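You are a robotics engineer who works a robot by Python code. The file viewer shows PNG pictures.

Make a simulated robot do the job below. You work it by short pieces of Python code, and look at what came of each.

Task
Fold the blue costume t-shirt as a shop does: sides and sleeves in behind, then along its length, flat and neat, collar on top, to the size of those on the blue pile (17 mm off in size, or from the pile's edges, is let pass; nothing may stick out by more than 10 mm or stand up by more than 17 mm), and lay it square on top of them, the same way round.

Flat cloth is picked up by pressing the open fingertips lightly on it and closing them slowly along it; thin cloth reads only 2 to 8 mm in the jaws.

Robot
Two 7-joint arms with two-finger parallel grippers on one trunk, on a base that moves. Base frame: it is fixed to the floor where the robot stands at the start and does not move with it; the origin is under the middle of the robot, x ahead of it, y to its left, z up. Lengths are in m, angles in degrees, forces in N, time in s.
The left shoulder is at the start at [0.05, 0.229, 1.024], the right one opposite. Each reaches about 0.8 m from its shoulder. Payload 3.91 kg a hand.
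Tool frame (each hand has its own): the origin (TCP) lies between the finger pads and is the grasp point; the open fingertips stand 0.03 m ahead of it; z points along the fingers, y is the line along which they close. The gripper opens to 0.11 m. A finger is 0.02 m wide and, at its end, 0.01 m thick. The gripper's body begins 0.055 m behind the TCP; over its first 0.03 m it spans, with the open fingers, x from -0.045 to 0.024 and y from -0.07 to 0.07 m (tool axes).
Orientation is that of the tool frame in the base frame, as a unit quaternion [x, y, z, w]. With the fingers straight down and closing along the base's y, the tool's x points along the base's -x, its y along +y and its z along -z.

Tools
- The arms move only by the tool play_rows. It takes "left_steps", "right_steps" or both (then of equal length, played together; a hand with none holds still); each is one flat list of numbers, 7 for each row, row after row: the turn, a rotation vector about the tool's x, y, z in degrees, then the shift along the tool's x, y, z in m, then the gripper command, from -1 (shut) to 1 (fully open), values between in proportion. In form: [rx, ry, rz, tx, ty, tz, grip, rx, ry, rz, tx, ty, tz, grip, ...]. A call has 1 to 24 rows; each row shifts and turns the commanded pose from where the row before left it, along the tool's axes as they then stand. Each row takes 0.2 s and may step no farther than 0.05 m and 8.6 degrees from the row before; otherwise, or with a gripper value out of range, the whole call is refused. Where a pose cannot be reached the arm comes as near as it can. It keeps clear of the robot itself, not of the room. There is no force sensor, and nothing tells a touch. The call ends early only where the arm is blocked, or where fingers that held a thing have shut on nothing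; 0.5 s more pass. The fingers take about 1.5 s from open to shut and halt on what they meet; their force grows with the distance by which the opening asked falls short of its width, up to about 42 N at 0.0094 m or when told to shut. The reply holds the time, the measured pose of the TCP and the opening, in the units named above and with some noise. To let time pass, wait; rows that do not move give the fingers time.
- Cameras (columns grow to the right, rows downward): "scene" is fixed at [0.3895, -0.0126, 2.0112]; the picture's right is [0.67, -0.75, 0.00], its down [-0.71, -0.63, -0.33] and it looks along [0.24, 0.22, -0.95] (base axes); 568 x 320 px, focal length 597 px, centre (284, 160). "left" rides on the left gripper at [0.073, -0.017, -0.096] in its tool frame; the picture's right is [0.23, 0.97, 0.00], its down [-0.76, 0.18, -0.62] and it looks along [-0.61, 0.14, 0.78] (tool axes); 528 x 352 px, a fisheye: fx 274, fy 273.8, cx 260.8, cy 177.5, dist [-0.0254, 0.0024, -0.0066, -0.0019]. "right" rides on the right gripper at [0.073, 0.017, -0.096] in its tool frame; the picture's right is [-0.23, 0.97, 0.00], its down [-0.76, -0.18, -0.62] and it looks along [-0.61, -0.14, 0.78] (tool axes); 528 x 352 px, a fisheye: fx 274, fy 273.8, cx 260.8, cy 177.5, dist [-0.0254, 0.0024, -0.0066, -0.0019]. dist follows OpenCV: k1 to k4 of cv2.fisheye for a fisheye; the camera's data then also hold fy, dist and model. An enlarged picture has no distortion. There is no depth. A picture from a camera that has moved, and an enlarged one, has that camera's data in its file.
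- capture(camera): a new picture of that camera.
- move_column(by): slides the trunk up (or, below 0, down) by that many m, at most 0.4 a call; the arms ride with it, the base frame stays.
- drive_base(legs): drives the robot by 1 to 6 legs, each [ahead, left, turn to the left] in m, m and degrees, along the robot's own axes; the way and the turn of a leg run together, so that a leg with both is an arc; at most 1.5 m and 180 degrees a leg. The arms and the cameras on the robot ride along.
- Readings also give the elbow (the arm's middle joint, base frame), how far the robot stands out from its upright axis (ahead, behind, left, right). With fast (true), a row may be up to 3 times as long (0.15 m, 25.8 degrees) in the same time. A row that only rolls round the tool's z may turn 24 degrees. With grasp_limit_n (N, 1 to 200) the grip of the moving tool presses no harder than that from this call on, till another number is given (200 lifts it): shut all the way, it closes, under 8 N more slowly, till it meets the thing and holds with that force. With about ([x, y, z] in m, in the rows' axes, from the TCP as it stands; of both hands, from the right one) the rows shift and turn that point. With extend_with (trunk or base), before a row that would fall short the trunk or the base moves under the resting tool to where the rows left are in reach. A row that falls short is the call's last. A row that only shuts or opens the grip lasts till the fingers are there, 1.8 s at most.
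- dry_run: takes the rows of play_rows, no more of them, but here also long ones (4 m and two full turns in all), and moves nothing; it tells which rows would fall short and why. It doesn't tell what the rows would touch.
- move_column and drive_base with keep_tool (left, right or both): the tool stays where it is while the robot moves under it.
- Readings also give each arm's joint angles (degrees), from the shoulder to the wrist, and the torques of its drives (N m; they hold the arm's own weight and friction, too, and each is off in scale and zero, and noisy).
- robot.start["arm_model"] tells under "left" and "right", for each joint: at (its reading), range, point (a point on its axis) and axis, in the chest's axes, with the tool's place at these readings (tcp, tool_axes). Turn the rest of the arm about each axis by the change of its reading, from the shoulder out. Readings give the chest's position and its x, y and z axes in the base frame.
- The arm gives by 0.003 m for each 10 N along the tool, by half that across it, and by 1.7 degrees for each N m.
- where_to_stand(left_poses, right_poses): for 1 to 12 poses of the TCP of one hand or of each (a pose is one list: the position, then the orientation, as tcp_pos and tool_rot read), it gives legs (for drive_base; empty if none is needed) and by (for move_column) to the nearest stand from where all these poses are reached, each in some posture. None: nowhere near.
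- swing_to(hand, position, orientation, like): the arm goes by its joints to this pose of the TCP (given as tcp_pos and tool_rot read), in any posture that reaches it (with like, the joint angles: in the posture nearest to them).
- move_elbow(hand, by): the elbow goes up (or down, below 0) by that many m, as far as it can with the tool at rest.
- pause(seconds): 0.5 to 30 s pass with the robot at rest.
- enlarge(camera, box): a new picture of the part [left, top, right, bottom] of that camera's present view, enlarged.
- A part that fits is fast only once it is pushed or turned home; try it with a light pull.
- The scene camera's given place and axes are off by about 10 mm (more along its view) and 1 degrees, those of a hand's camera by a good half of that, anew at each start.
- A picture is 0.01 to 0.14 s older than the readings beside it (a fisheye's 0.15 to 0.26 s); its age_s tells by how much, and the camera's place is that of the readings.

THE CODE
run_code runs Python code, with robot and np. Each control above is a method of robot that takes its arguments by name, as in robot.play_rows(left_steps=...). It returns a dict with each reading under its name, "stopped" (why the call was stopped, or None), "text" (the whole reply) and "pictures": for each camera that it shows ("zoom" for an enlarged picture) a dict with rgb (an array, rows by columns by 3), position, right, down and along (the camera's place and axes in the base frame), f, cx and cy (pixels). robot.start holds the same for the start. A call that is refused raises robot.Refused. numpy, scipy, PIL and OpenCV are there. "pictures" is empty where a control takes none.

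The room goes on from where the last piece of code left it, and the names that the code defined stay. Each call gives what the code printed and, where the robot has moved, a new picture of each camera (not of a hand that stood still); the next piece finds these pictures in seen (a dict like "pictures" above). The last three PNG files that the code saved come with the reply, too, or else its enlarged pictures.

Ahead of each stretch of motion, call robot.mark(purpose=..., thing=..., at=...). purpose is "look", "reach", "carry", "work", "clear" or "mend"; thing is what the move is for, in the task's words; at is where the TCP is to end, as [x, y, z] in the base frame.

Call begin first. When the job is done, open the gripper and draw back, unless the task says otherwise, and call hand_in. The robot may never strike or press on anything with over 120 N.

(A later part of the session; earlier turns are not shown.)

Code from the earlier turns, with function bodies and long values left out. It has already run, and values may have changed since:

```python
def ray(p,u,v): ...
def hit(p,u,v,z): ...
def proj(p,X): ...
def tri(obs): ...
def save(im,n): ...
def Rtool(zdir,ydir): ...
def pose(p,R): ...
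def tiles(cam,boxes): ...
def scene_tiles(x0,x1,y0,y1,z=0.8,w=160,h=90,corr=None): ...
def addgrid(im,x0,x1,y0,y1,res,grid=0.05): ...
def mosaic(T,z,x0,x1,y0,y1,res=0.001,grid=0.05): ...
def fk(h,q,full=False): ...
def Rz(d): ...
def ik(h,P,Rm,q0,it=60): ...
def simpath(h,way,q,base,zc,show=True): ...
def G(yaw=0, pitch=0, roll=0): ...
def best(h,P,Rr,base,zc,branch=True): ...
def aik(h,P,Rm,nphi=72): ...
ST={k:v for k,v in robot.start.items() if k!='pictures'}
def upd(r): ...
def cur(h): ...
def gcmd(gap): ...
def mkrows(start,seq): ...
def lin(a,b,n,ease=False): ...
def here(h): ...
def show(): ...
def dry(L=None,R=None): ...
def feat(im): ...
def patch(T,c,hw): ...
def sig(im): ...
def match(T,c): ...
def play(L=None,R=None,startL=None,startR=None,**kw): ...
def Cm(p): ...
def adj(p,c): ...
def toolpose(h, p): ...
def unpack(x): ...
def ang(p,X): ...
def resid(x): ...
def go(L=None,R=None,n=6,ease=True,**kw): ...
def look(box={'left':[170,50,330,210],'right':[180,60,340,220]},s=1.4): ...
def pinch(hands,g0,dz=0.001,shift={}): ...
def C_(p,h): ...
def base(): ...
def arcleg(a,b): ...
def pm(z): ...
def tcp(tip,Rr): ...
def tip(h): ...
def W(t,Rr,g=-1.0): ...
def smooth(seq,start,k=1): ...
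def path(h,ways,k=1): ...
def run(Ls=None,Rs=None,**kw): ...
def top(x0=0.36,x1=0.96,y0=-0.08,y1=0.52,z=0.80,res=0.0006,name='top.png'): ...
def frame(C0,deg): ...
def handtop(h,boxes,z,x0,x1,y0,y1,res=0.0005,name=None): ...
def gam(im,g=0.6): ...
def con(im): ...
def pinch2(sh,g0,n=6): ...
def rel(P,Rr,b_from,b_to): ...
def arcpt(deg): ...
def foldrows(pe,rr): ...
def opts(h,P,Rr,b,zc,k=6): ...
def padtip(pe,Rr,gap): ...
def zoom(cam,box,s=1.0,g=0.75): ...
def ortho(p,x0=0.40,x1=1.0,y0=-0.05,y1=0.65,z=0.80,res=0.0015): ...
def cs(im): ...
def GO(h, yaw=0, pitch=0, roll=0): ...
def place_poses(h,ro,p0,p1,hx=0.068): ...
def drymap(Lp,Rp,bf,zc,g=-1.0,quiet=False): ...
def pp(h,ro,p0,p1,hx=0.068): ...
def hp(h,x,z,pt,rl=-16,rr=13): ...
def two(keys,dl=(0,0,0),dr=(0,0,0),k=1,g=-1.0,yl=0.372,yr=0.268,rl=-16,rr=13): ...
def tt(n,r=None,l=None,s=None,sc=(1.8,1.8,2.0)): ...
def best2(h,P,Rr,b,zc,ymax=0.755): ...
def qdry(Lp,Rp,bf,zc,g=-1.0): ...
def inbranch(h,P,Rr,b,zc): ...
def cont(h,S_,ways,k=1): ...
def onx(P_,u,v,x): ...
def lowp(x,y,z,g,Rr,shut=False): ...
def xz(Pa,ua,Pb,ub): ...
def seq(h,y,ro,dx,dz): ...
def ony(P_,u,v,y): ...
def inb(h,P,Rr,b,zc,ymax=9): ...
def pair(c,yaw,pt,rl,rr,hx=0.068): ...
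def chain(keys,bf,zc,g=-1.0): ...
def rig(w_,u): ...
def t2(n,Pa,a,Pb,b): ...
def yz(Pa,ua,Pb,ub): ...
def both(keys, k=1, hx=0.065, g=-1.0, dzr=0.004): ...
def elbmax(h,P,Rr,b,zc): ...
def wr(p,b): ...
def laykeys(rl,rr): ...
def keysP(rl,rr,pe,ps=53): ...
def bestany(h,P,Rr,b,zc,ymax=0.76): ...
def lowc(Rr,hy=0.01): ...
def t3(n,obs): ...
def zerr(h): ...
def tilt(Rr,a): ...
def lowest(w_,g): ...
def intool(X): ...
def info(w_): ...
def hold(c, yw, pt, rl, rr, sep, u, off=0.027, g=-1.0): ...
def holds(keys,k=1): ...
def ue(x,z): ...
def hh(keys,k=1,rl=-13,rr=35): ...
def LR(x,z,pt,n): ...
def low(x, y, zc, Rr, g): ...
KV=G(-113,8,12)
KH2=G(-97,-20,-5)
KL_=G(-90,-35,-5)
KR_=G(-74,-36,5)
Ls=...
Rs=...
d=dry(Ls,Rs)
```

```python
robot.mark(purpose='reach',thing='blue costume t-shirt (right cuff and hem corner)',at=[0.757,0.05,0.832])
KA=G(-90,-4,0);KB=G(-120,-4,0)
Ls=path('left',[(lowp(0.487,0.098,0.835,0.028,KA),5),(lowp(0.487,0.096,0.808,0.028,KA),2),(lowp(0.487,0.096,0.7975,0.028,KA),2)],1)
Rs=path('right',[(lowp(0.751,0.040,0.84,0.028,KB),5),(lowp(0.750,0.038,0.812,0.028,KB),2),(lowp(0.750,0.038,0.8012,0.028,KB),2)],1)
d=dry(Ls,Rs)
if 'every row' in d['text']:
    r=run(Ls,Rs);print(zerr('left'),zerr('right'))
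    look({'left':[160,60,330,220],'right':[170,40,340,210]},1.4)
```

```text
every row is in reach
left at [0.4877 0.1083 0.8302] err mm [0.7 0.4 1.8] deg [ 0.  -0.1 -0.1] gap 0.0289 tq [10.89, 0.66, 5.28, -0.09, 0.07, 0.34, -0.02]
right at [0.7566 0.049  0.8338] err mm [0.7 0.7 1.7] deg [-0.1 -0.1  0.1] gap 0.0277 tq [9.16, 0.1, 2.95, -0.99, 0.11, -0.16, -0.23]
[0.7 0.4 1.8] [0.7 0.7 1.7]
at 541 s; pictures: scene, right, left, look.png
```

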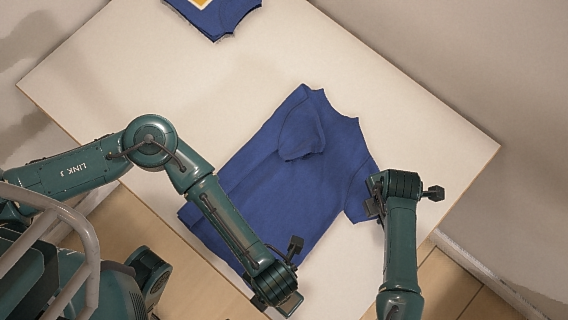

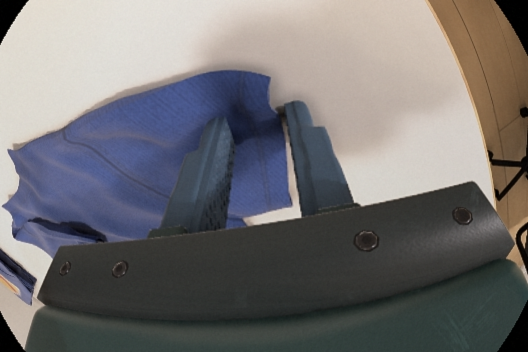

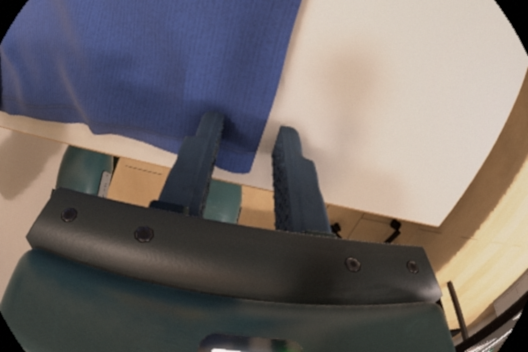

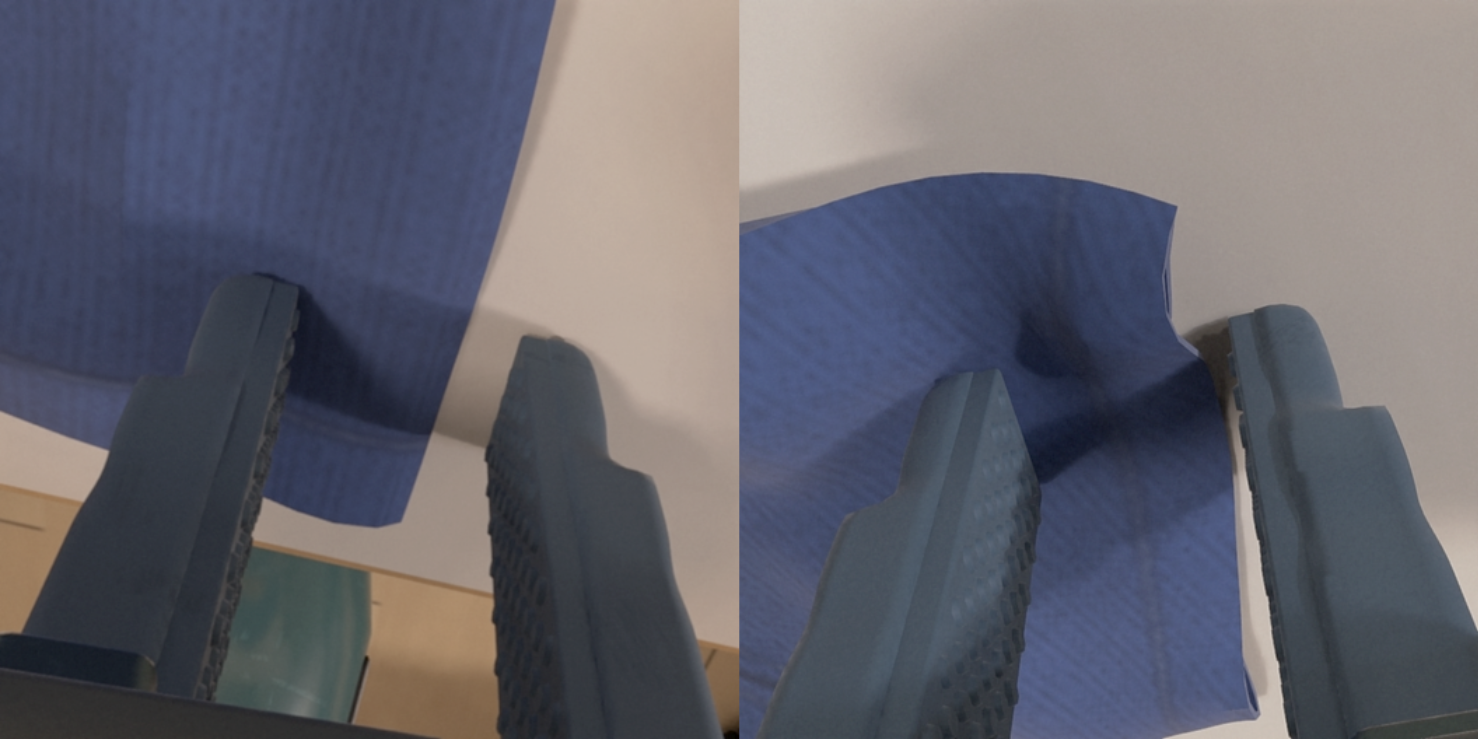

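```python
eB=np.array([0.5,0.866])
def seqp(h,x,y,e,z,yw):
    return path(h,[(lowp(x+e[0]*0.015,y+e[1]*0.015,z+0.0006,0.013,G(yw,-8,0)),6),(lowp(x+e[0]*0.024,y+e[1]*0.024,z+0.0015,0.004,G(yw,-8,0),True),1),(lowp(x+e[0]*0.0245,y+e[1]*0.0245,z+0.002,0.004,G(yw,-8,0),True),1)],0)
r=run(seqp('left',0.487,0.096,(0,1),0.7975,-90),seqp('right',0.750,0.038,eB,0.8012,-120));print(ST['left_finger_gap'],ST['right_finger_gap'])
robot.mark(purpose='work',thing='blue costume t-shirt (fold the right side and sleeve in)',at=[0.77,0.09,0.89])
Ls=path('left',[(W((0.487,0.128,0.825),G(-90,-6,0)),3)],0)
Rs=path('right',[(W((0.763,0.072,0.85),G(-117,-6,0)),3)],0)
r=run(Ls,Rs);print(ST['left_finger_gap'],ST['right_finger_gap'])
look({'left':[140,40,350,220],'right':[130,20,360,210]},1.4)
T=top(0.44,0.96,-0.04,0.48,0.802,0.00052)
```

```text
left at [0.4879 0.1175 0.8303] err mm [ 0.9 -0.8  0.8] deg [0.  0.2 0. ] gap 0.0042 tq [12.05, 0.87, 5.47, -0.53, 0.07, -0.32, -0.03]
right at [0.7612 0.0568 0.834 ] err mm [ 0.  -0.5  0.8] deg [-0.1 -0.2  0. ] gap 0.003 tq [8.47, -0.84, 3.25, -1.33, 0.23, -0.15, -0.29]
0.0042 0.003
left at [0.4882 0.1246 0.8548] err mm [ 1.2 -0.3 -0. ] deg [0.3 0.1 0. ] gap 0.0042 tq [13.1, 0.63, 7.04, -0.57, 0.13, -0.21, -0.06]
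right at [0.7623 0.0696 0.8803] err mm [0.7 0.4 0.5] deg [-0.2  0.1  0.3] gap 0.003 tq [10.2, -0.06, 3.26, -1.09, 0.25, -0.08, -0.18]
0.0042 0.003
at 544 s; pictures: scene, right, left, look.png, top.png
```

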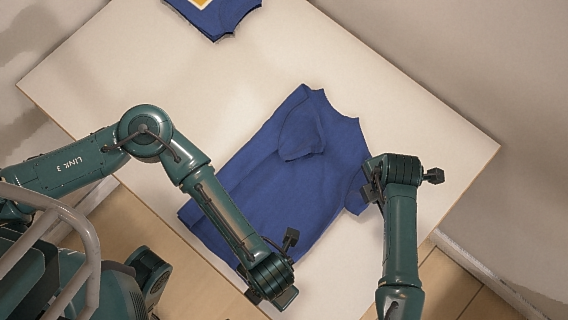

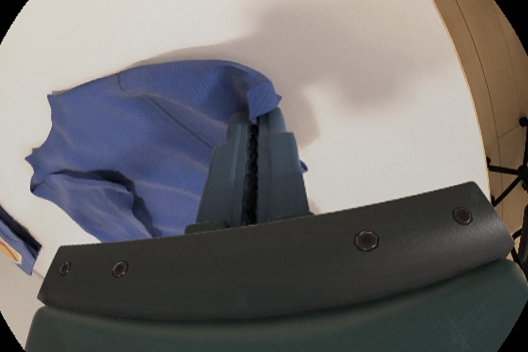

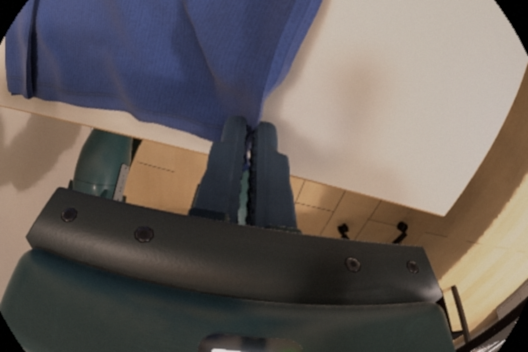

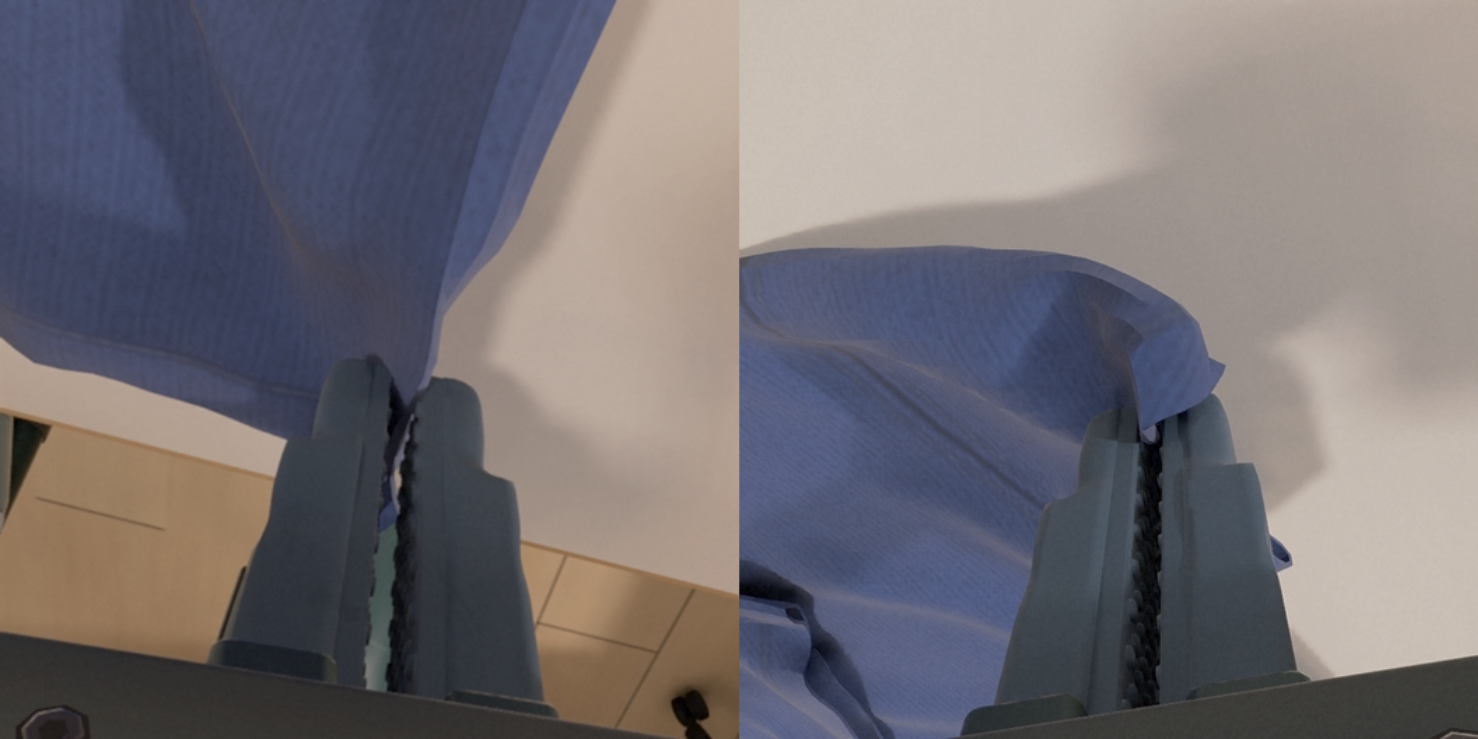

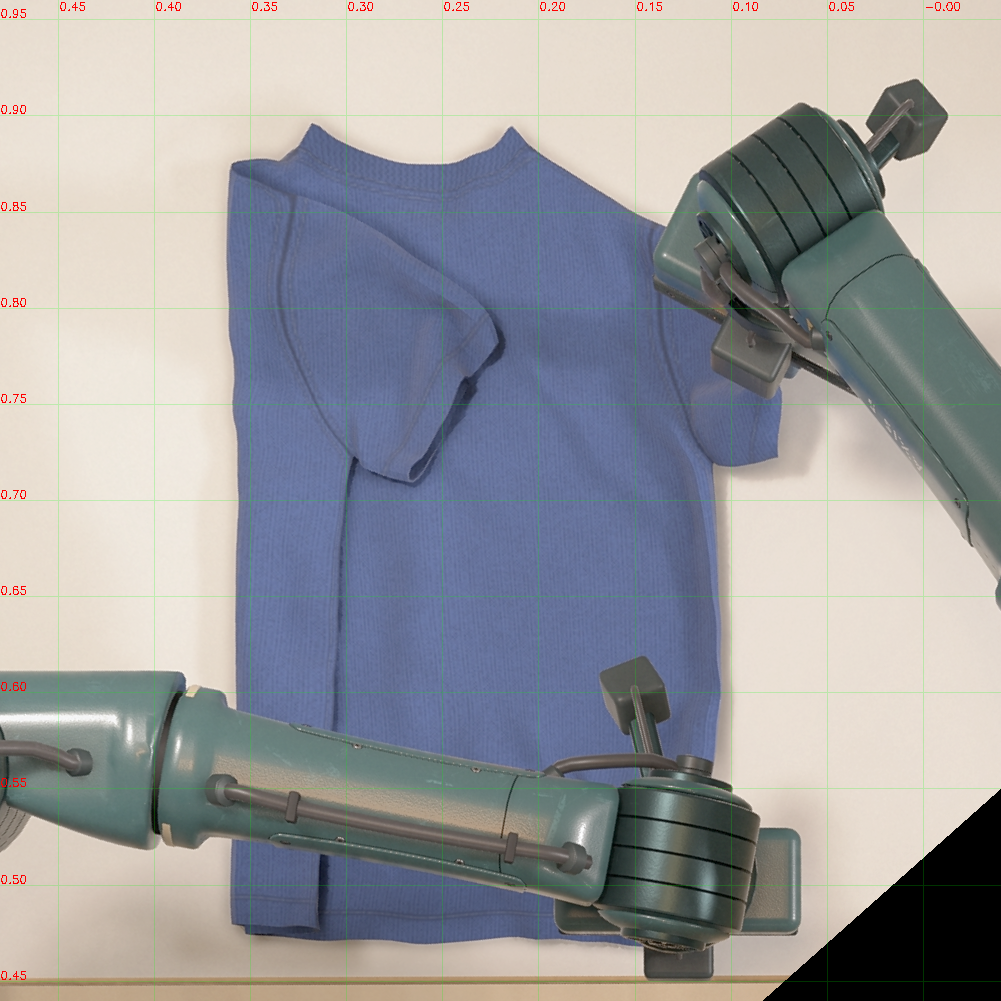

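```python
RW=[(0.11,0.88,-110,-4,2),(0.15,0.903,-100,0,4),(0.19,0.907,-90,6,6),(0.23,0.885,-79,13,9),(0.262,0.852,-69,20,11),(0.279,0.83,-63,24,12)]
LW=[(0.143,0.836,-4),(0.16,0.845,0),(0.18,0.847,8),(0.198,0.838,17),(0.212,0.824,26),(0.219,0.815,31)]
Rs=path('right',[(W((0.763,y,z),G(yw,pt,ro)),2) for y,z,yw,pt,ro in RW],1)
Ls=path('left',[(W((0.487,y,z),G(-90,pt,0)),2) for y,z,pt in LW],1)
d=dry(Ls,Rs)
if 'every row' in d['text']:
    r=run(Ls,Rs);print(ST['left_finger_gap'],ST['right_finger_gap']);show()
    look({'left':[100,0,450,220],'right':[100,0,450,210]},1.4)
    T=top(0.44,0.96,-0.04,0.48,0.804,0.00052)
```

```text
every row is in reach
left at [0.4873 0.2344 0.8404] err mm [ 0.3 -0.1 -0.3] deg [ 0.3  0.1 -0.1] gap 0.0027 tq [13.79, 0.0, 7.14, 0.66, 0.06, 0.54, 0.0]
right at [0.7526 0.2872 0.8563] err mm [ 0.6  0.4 -0.5] deg [-0.1 -0.2  0. ] gap 0.003 tq [9.73, 2.17, 2.59, -2.18, -0.29, 0.06, -0.24]
0.0027 0.003
left [0.4873, 0.2344, 0.8404] [0.964, -0.001, -0.001, 0.265] gap 0.0027 q [83.8, 24.9, -102.1, 123.7, 70.4, -50.9, -76.9] tq [13.79, 0.0, 7.14, 0.66, 0.06, 0.54, 0.0] elb [0.5211, 0.626, 1.0551]
right [0.7526, 0.2872, 0.8563] [0.94, 0.248, 0.149, 0.178] gap 0.003 q [100.2, -4.2, -119.9, 66.4, -94.6, 73.4, 43.2] tq [9.73, 2.17, 2.59, -2.18, -0.29, 0.06, -0.24] elb [0.5401, 0.0949, 1.135]
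base [0.186, 0.286, 0.2] chest [0.185, 0.2832, 1.0906] out [0.61, 0.3, 0.4, 0.3] t 547.5
at 548 s; pictures: scene, right, left, look.png, top.png
```

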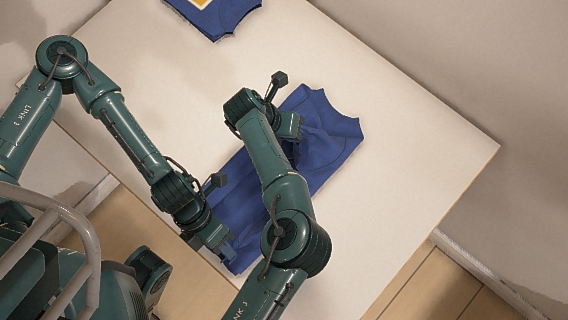

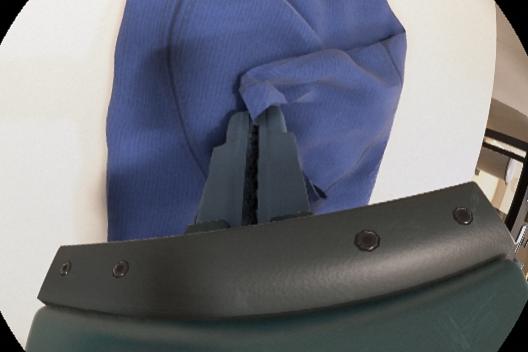

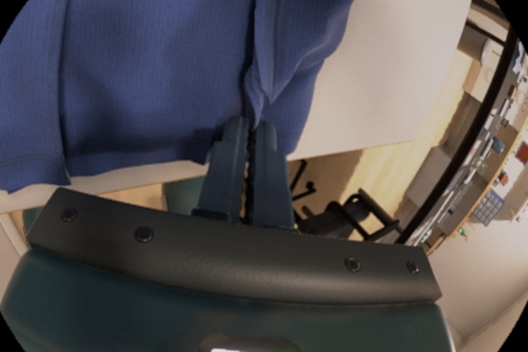

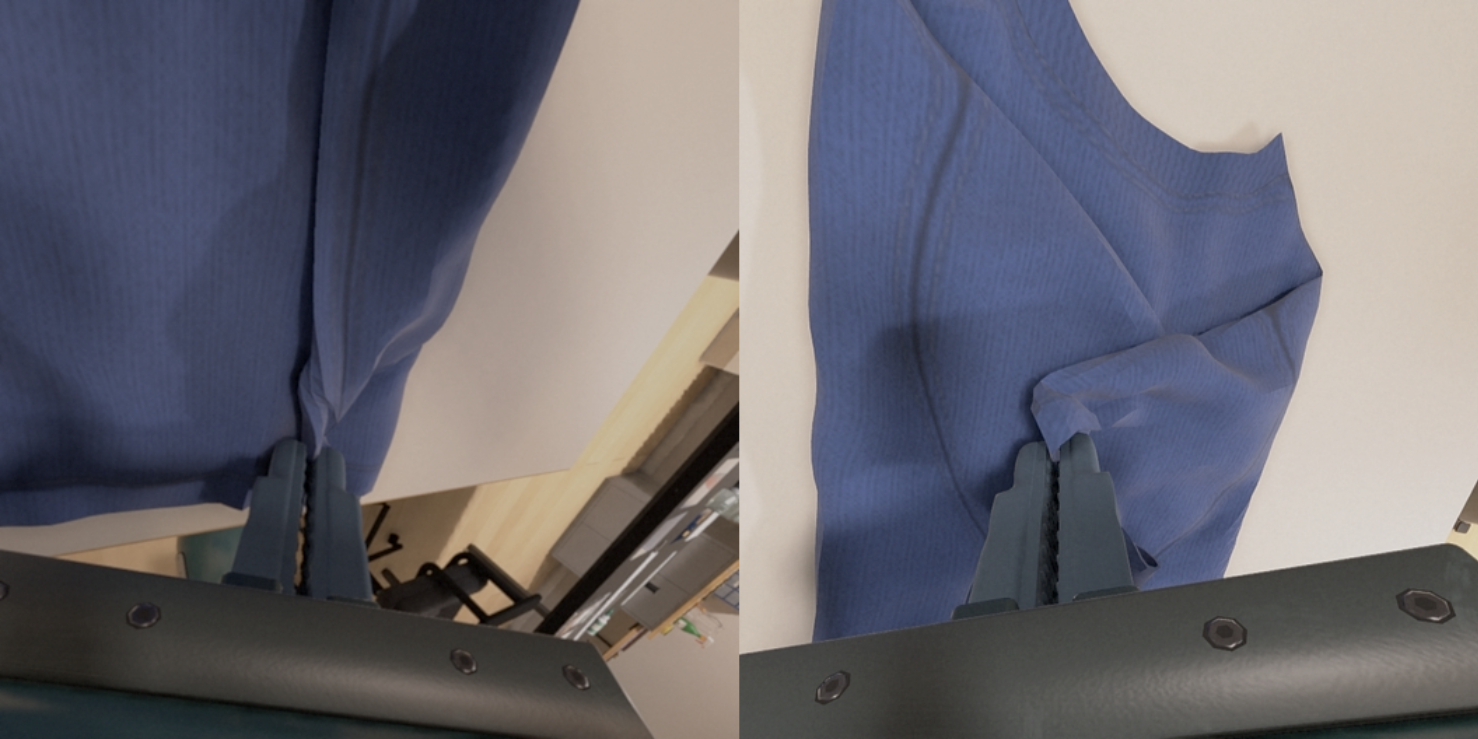

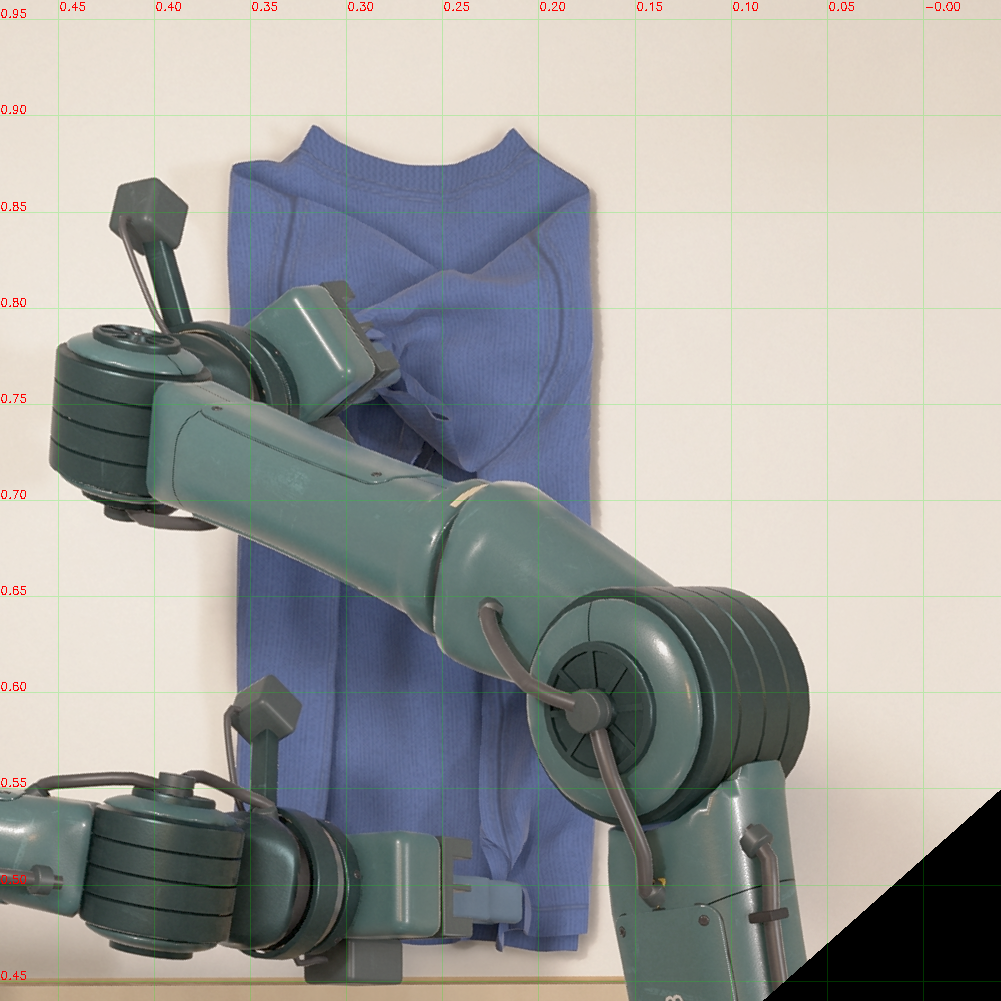

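```python
KL_=G(-90,34,0);KR_=G(-62,26,12)
Rs=path('right',[(W((0.763,0.291,0.8235),KR_),3)],0);Ls=path('left',[(W((0.487,0.230,0.8115),KL_),3)],0)
r=run(Ls,Rs)
T=top(0.44,0.96,0.12,0.42,0.805,0.00052,'a.png')
robot.mark(purpose='clear',thing='blue costume t-shirt',at=[0.74,0.35,0.88])
Ls=path('left',[(lowp(0.487,0.232,0.8105,0.016,KL_),2),(lowp(0.487,0.262,0.809,0.016,G(-90,28,0)),3),(lowp(0.487,0.275,0.83,0.022,G(-90,22,0)),2),(W((0.50,0.29,0.865),G(-90,10,0),gcmd(0.035)),2)],0)
Rs=path('right',[(lowp(0.762,0.293,0.8225,0.016,KR_),2),(lowp(0.749,0.318,0.8215,0.016,G(-62,21,14)),3),(lowp(0.744,0.328,0.842,0.022,G(-62,15,14)),2),(W((0.745,0.31,0.875),G(-66,4,12),gcmd(0.035)),2)],0)
d=dry(Ls,Rs)
if 'every row' in d['text']:
    r=run(Ls,Rs)
    look({'left':[100,0,450,220],'right':[100,0,450,210]},1.4)
    T=top(0.44,0.96,-0.04,0.48,0.805,0.00052)
```

```text
left at [0.4876 0.2464 0.8361] err mm [ 0.6 -0.4 -0.3] deg [-0.1  0.1 -0. ] gap 0.0027 tq [13.47, 0.41, 6.83, 1.04, 0.09, 0.58, -0.04]
right at [0.7519 0.3    0.8497] err mm [ 0.4  0.6 -0.2] deg [-0.  -0.1  0. ] gap 0.003 tq [9.89, 1.05, 2.28, -2.39, -0.56, 0.17, -0.17]
every row is in reach
left at [0.5007 0.295  0.8941] err mm [ 0.7 -0.2 -0.4] deg [-0.2 -0.1 -0.1] gap 0.0353 tq [13.05, 0.61, 6.92, -0.31, 0.07, 0.23, -0.02]
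right at [0.738  0.3102 0.9036] err mm [-0.5  0.9 -0.7] deg [0.1 0.1 0.2] gap 0.035 tq [9.77, 0.53, 3.06, -1.54, -0.18, -0.26, -0.08]
at 552 s; pictures: scene, right, left, a.png, look.png, top.png
```

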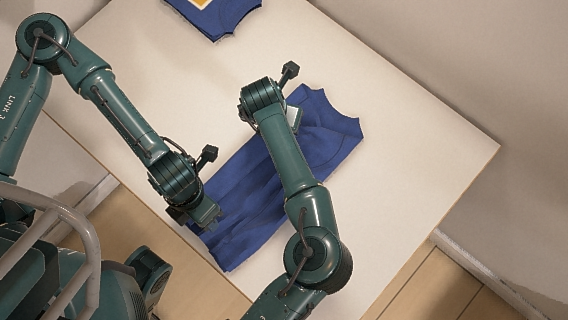

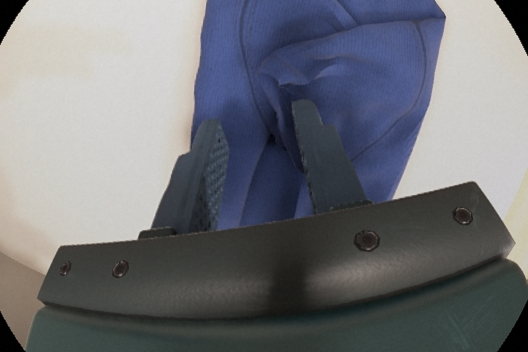

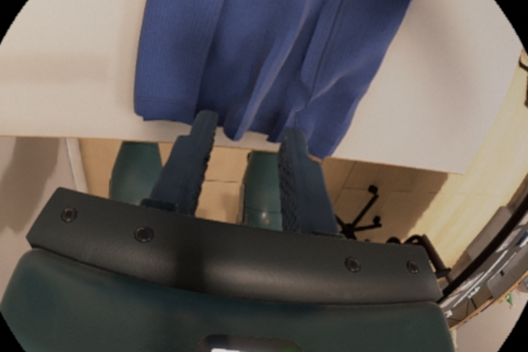

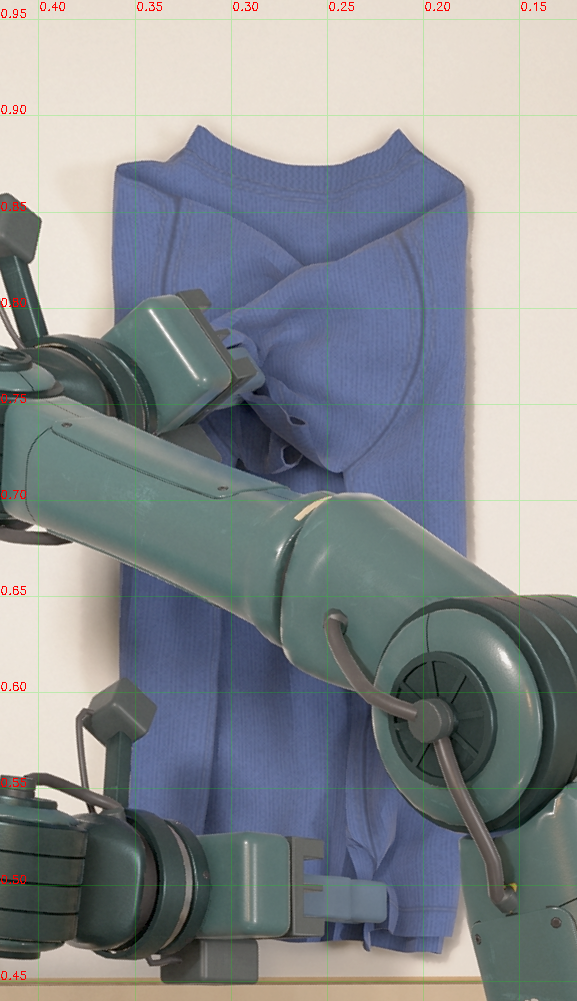

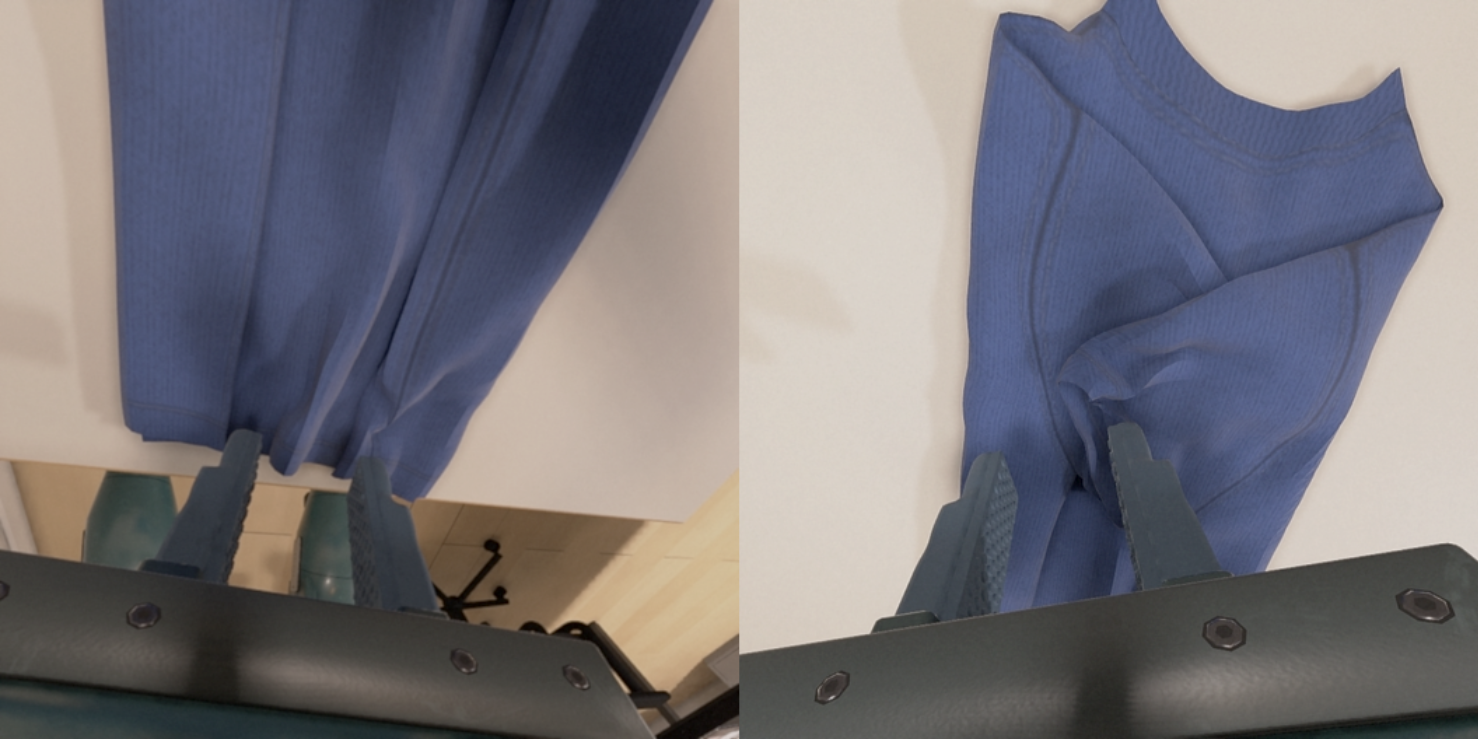

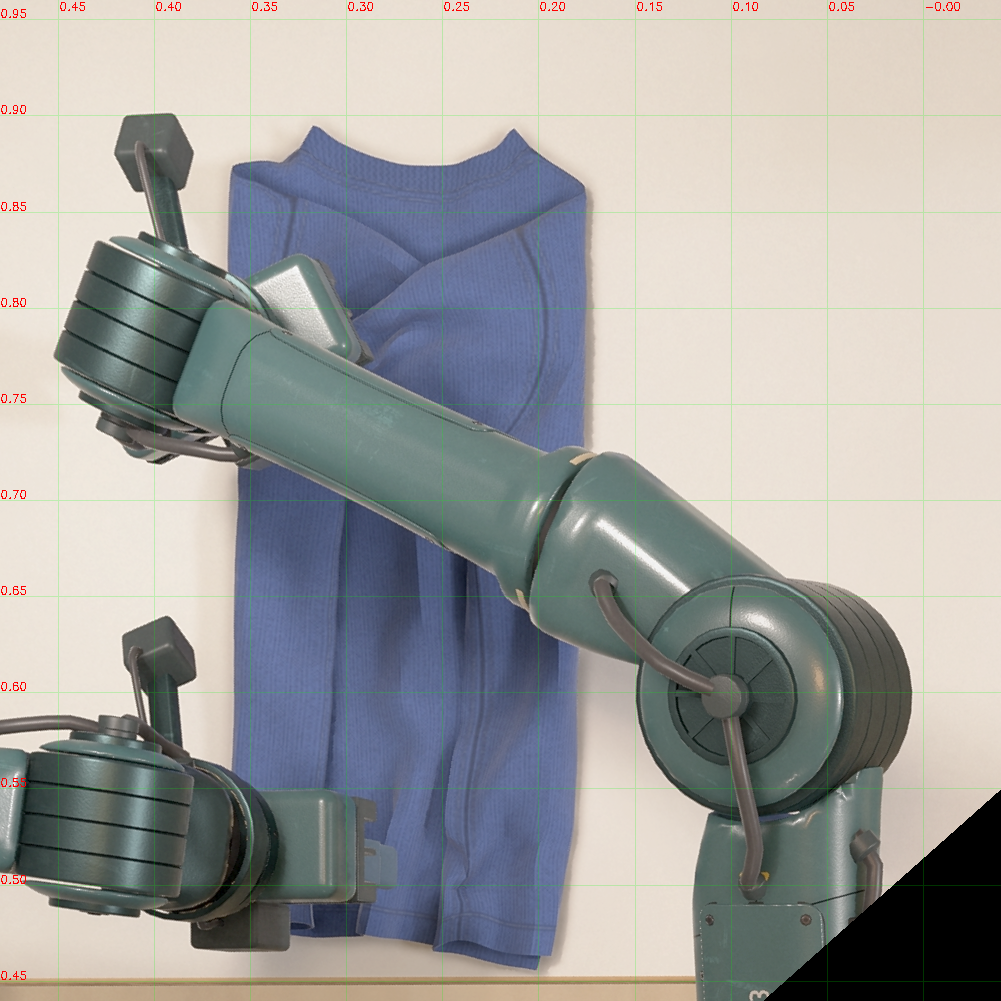

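```python
import inspect, linecache
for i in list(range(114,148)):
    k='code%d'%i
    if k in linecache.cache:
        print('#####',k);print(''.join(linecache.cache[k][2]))
T=top(0.40,0.96,0.06,0.48,0.80,0.0005)
```

```text
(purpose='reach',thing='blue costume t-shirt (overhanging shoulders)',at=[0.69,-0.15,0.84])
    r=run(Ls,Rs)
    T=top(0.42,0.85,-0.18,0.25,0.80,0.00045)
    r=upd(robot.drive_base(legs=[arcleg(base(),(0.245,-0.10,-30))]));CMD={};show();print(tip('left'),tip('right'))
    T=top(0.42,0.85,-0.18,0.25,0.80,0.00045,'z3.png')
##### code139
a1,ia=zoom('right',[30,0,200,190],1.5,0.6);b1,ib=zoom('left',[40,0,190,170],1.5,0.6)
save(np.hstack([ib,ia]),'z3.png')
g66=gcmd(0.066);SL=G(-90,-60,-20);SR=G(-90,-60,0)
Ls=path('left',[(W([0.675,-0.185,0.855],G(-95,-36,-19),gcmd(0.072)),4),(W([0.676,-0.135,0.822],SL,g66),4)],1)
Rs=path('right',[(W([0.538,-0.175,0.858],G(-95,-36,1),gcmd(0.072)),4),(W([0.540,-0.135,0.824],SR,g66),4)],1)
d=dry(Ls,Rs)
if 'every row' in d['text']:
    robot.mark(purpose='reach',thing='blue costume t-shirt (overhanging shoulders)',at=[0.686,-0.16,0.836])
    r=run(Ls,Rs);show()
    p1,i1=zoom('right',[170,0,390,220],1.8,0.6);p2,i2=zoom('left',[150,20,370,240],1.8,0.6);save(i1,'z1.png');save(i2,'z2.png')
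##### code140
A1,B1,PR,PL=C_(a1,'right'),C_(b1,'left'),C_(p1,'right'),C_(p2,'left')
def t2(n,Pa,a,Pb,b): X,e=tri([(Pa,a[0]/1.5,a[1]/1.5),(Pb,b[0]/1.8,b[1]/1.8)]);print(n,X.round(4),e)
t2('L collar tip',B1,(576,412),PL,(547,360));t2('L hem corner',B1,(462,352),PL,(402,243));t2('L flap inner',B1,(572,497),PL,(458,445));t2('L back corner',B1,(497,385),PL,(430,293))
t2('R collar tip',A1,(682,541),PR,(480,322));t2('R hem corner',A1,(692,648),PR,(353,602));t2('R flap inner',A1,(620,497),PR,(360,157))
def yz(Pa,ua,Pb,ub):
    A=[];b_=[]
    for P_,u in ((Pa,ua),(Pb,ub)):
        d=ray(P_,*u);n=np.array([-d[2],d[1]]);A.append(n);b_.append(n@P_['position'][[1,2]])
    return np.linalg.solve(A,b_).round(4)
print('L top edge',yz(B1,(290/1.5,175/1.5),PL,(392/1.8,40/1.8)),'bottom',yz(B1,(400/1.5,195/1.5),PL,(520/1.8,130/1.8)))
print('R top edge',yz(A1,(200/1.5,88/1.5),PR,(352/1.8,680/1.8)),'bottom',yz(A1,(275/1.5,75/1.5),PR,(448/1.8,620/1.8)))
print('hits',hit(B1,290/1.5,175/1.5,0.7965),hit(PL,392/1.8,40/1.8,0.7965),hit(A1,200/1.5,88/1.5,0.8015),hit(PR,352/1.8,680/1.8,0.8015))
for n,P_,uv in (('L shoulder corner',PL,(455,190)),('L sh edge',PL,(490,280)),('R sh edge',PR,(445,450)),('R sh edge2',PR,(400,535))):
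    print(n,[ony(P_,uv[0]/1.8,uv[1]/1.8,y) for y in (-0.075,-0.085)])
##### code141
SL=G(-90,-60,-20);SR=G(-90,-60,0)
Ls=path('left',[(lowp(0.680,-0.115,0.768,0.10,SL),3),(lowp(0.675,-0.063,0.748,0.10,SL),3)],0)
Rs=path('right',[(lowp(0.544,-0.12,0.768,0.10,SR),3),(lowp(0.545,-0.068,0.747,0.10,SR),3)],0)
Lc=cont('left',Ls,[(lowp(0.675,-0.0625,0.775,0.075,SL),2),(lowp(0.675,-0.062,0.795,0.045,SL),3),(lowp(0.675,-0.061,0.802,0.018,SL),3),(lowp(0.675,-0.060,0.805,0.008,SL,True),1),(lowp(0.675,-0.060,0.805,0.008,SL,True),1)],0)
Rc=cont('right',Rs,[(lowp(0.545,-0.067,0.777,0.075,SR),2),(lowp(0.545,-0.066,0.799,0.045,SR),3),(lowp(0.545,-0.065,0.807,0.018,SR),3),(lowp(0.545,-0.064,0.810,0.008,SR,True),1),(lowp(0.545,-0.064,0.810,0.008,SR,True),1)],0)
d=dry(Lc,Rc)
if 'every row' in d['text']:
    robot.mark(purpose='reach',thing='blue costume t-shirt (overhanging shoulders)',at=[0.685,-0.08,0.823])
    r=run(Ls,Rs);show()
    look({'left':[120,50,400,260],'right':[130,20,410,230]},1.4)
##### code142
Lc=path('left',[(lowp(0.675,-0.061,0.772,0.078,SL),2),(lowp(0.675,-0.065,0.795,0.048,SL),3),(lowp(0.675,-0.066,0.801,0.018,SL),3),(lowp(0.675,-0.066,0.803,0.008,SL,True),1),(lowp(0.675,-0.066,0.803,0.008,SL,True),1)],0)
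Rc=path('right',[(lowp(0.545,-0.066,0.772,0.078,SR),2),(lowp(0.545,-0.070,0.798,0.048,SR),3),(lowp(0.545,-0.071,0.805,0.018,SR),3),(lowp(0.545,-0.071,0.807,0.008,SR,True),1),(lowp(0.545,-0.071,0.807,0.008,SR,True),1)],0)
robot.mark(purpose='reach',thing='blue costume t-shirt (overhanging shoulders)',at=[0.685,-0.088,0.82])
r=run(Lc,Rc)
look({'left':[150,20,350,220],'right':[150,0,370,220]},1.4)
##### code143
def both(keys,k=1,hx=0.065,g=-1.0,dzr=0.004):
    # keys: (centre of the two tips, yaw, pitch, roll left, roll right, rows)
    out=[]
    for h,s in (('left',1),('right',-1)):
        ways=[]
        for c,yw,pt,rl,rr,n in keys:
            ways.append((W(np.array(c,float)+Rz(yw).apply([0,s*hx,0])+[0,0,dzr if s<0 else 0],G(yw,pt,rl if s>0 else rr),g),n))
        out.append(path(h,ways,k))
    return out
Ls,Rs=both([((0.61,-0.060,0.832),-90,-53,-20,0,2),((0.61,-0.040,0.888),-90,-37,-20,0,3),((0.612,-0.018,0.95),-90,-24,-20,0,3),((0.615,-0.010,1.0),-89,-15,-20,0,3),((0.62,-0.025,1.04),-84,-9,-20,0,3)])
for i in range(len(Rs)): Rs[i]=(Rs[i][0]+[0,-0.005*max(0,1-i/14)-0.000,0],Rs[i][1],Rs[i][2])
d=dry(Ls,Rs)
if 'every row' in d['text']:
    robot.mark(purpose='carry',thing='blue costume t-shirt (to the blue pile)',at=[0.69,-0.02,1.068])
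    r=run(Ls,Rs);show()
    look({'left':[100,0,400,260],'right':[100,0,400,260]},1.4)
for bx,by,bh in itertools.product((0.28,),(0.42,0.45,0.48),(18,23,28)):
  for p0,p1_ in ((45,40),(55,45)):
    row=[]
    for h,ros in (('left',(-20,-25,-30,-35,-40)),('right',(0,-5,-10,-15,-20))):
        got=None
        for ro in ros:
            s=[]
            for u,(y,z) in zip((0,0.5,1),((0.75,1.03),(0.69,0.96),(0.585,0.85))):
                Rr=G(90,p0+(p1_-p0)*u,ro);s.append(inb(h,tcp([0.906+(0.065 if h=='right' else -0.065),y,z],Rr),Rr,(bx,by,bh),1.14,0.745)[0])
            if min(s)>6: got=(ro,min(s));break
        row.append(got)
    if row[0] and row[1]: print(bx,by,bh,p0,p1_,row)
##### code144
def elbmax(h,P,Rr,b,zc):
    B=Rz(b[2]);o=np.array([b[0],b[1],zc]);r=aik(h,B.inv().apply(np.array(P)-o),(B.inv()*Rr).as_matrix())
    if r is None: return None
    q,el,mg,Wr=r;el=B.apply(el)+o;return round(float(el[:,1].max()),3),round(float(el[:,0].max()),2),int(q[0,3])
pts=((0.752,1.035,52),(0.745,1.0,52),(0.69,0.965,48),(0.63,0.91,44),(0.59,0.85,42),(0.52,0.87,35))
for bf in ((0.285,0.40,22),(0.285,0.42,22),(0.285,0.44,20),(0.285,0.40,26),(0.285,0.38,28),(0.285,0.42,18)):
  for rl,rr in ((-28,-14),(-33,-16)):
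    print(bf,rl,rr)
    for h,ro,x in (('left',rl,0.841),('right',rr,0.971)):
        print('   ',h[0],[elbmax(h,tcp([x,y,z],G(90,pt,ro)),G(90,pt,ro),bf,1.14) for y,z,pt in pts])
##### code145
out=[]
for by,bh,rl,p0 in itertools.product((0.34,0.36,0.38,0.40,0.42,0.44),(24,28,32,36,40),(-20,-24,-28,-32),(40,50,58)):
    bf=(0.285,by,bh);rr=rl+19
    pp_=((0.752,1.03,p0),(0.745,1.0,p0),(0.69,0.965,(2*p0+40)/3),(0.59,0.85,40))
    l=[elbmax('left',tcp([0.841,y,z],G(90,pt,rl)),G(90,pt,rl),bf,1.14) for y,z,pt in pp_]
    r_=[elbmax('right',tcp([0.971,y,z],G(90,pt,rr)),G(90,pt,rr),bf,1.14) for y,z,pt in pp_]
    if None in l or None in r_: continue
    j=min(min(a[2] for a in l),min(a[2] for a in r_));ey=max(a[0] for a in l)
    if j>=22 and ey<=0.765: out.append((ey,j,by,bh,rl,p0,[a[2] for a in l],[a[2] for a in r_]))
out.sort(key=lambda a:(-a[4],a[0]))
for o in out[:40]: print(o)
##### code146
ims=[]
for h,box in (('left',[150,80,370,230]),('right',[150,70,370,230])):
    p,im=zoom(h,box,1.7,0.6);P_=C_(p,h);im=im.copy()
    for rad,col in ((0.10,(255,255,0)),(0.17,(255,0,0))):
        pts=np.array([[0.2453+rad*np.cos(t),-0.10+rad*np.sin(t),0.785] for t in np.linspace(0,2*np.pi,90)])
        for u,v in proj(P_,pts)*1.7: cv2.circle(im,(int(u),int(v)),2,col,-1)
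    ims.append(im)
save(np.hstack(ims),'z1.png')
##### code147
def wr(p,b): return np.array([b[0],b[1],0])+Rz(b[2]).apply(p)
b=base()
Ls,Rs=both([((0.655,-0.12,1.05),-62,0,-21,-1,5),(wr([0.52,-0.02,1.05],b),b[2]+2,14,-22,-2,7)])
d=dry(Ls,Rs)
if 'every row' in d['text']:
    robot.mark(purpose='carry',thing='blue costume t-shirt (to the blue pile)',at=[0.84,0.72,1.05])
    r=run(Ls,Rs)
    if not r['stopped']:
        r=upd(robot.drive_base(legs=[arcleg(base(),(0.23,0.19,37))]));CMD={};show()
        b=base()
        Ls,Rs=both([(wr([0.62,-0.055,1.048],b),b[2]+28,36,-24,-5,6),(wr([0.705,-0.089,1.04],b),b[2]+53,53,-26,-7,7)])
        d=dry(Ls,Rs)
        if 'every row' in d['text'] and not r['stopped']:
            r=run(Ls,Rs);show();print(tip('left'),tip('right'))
at 552 s; pictures: top.png
```

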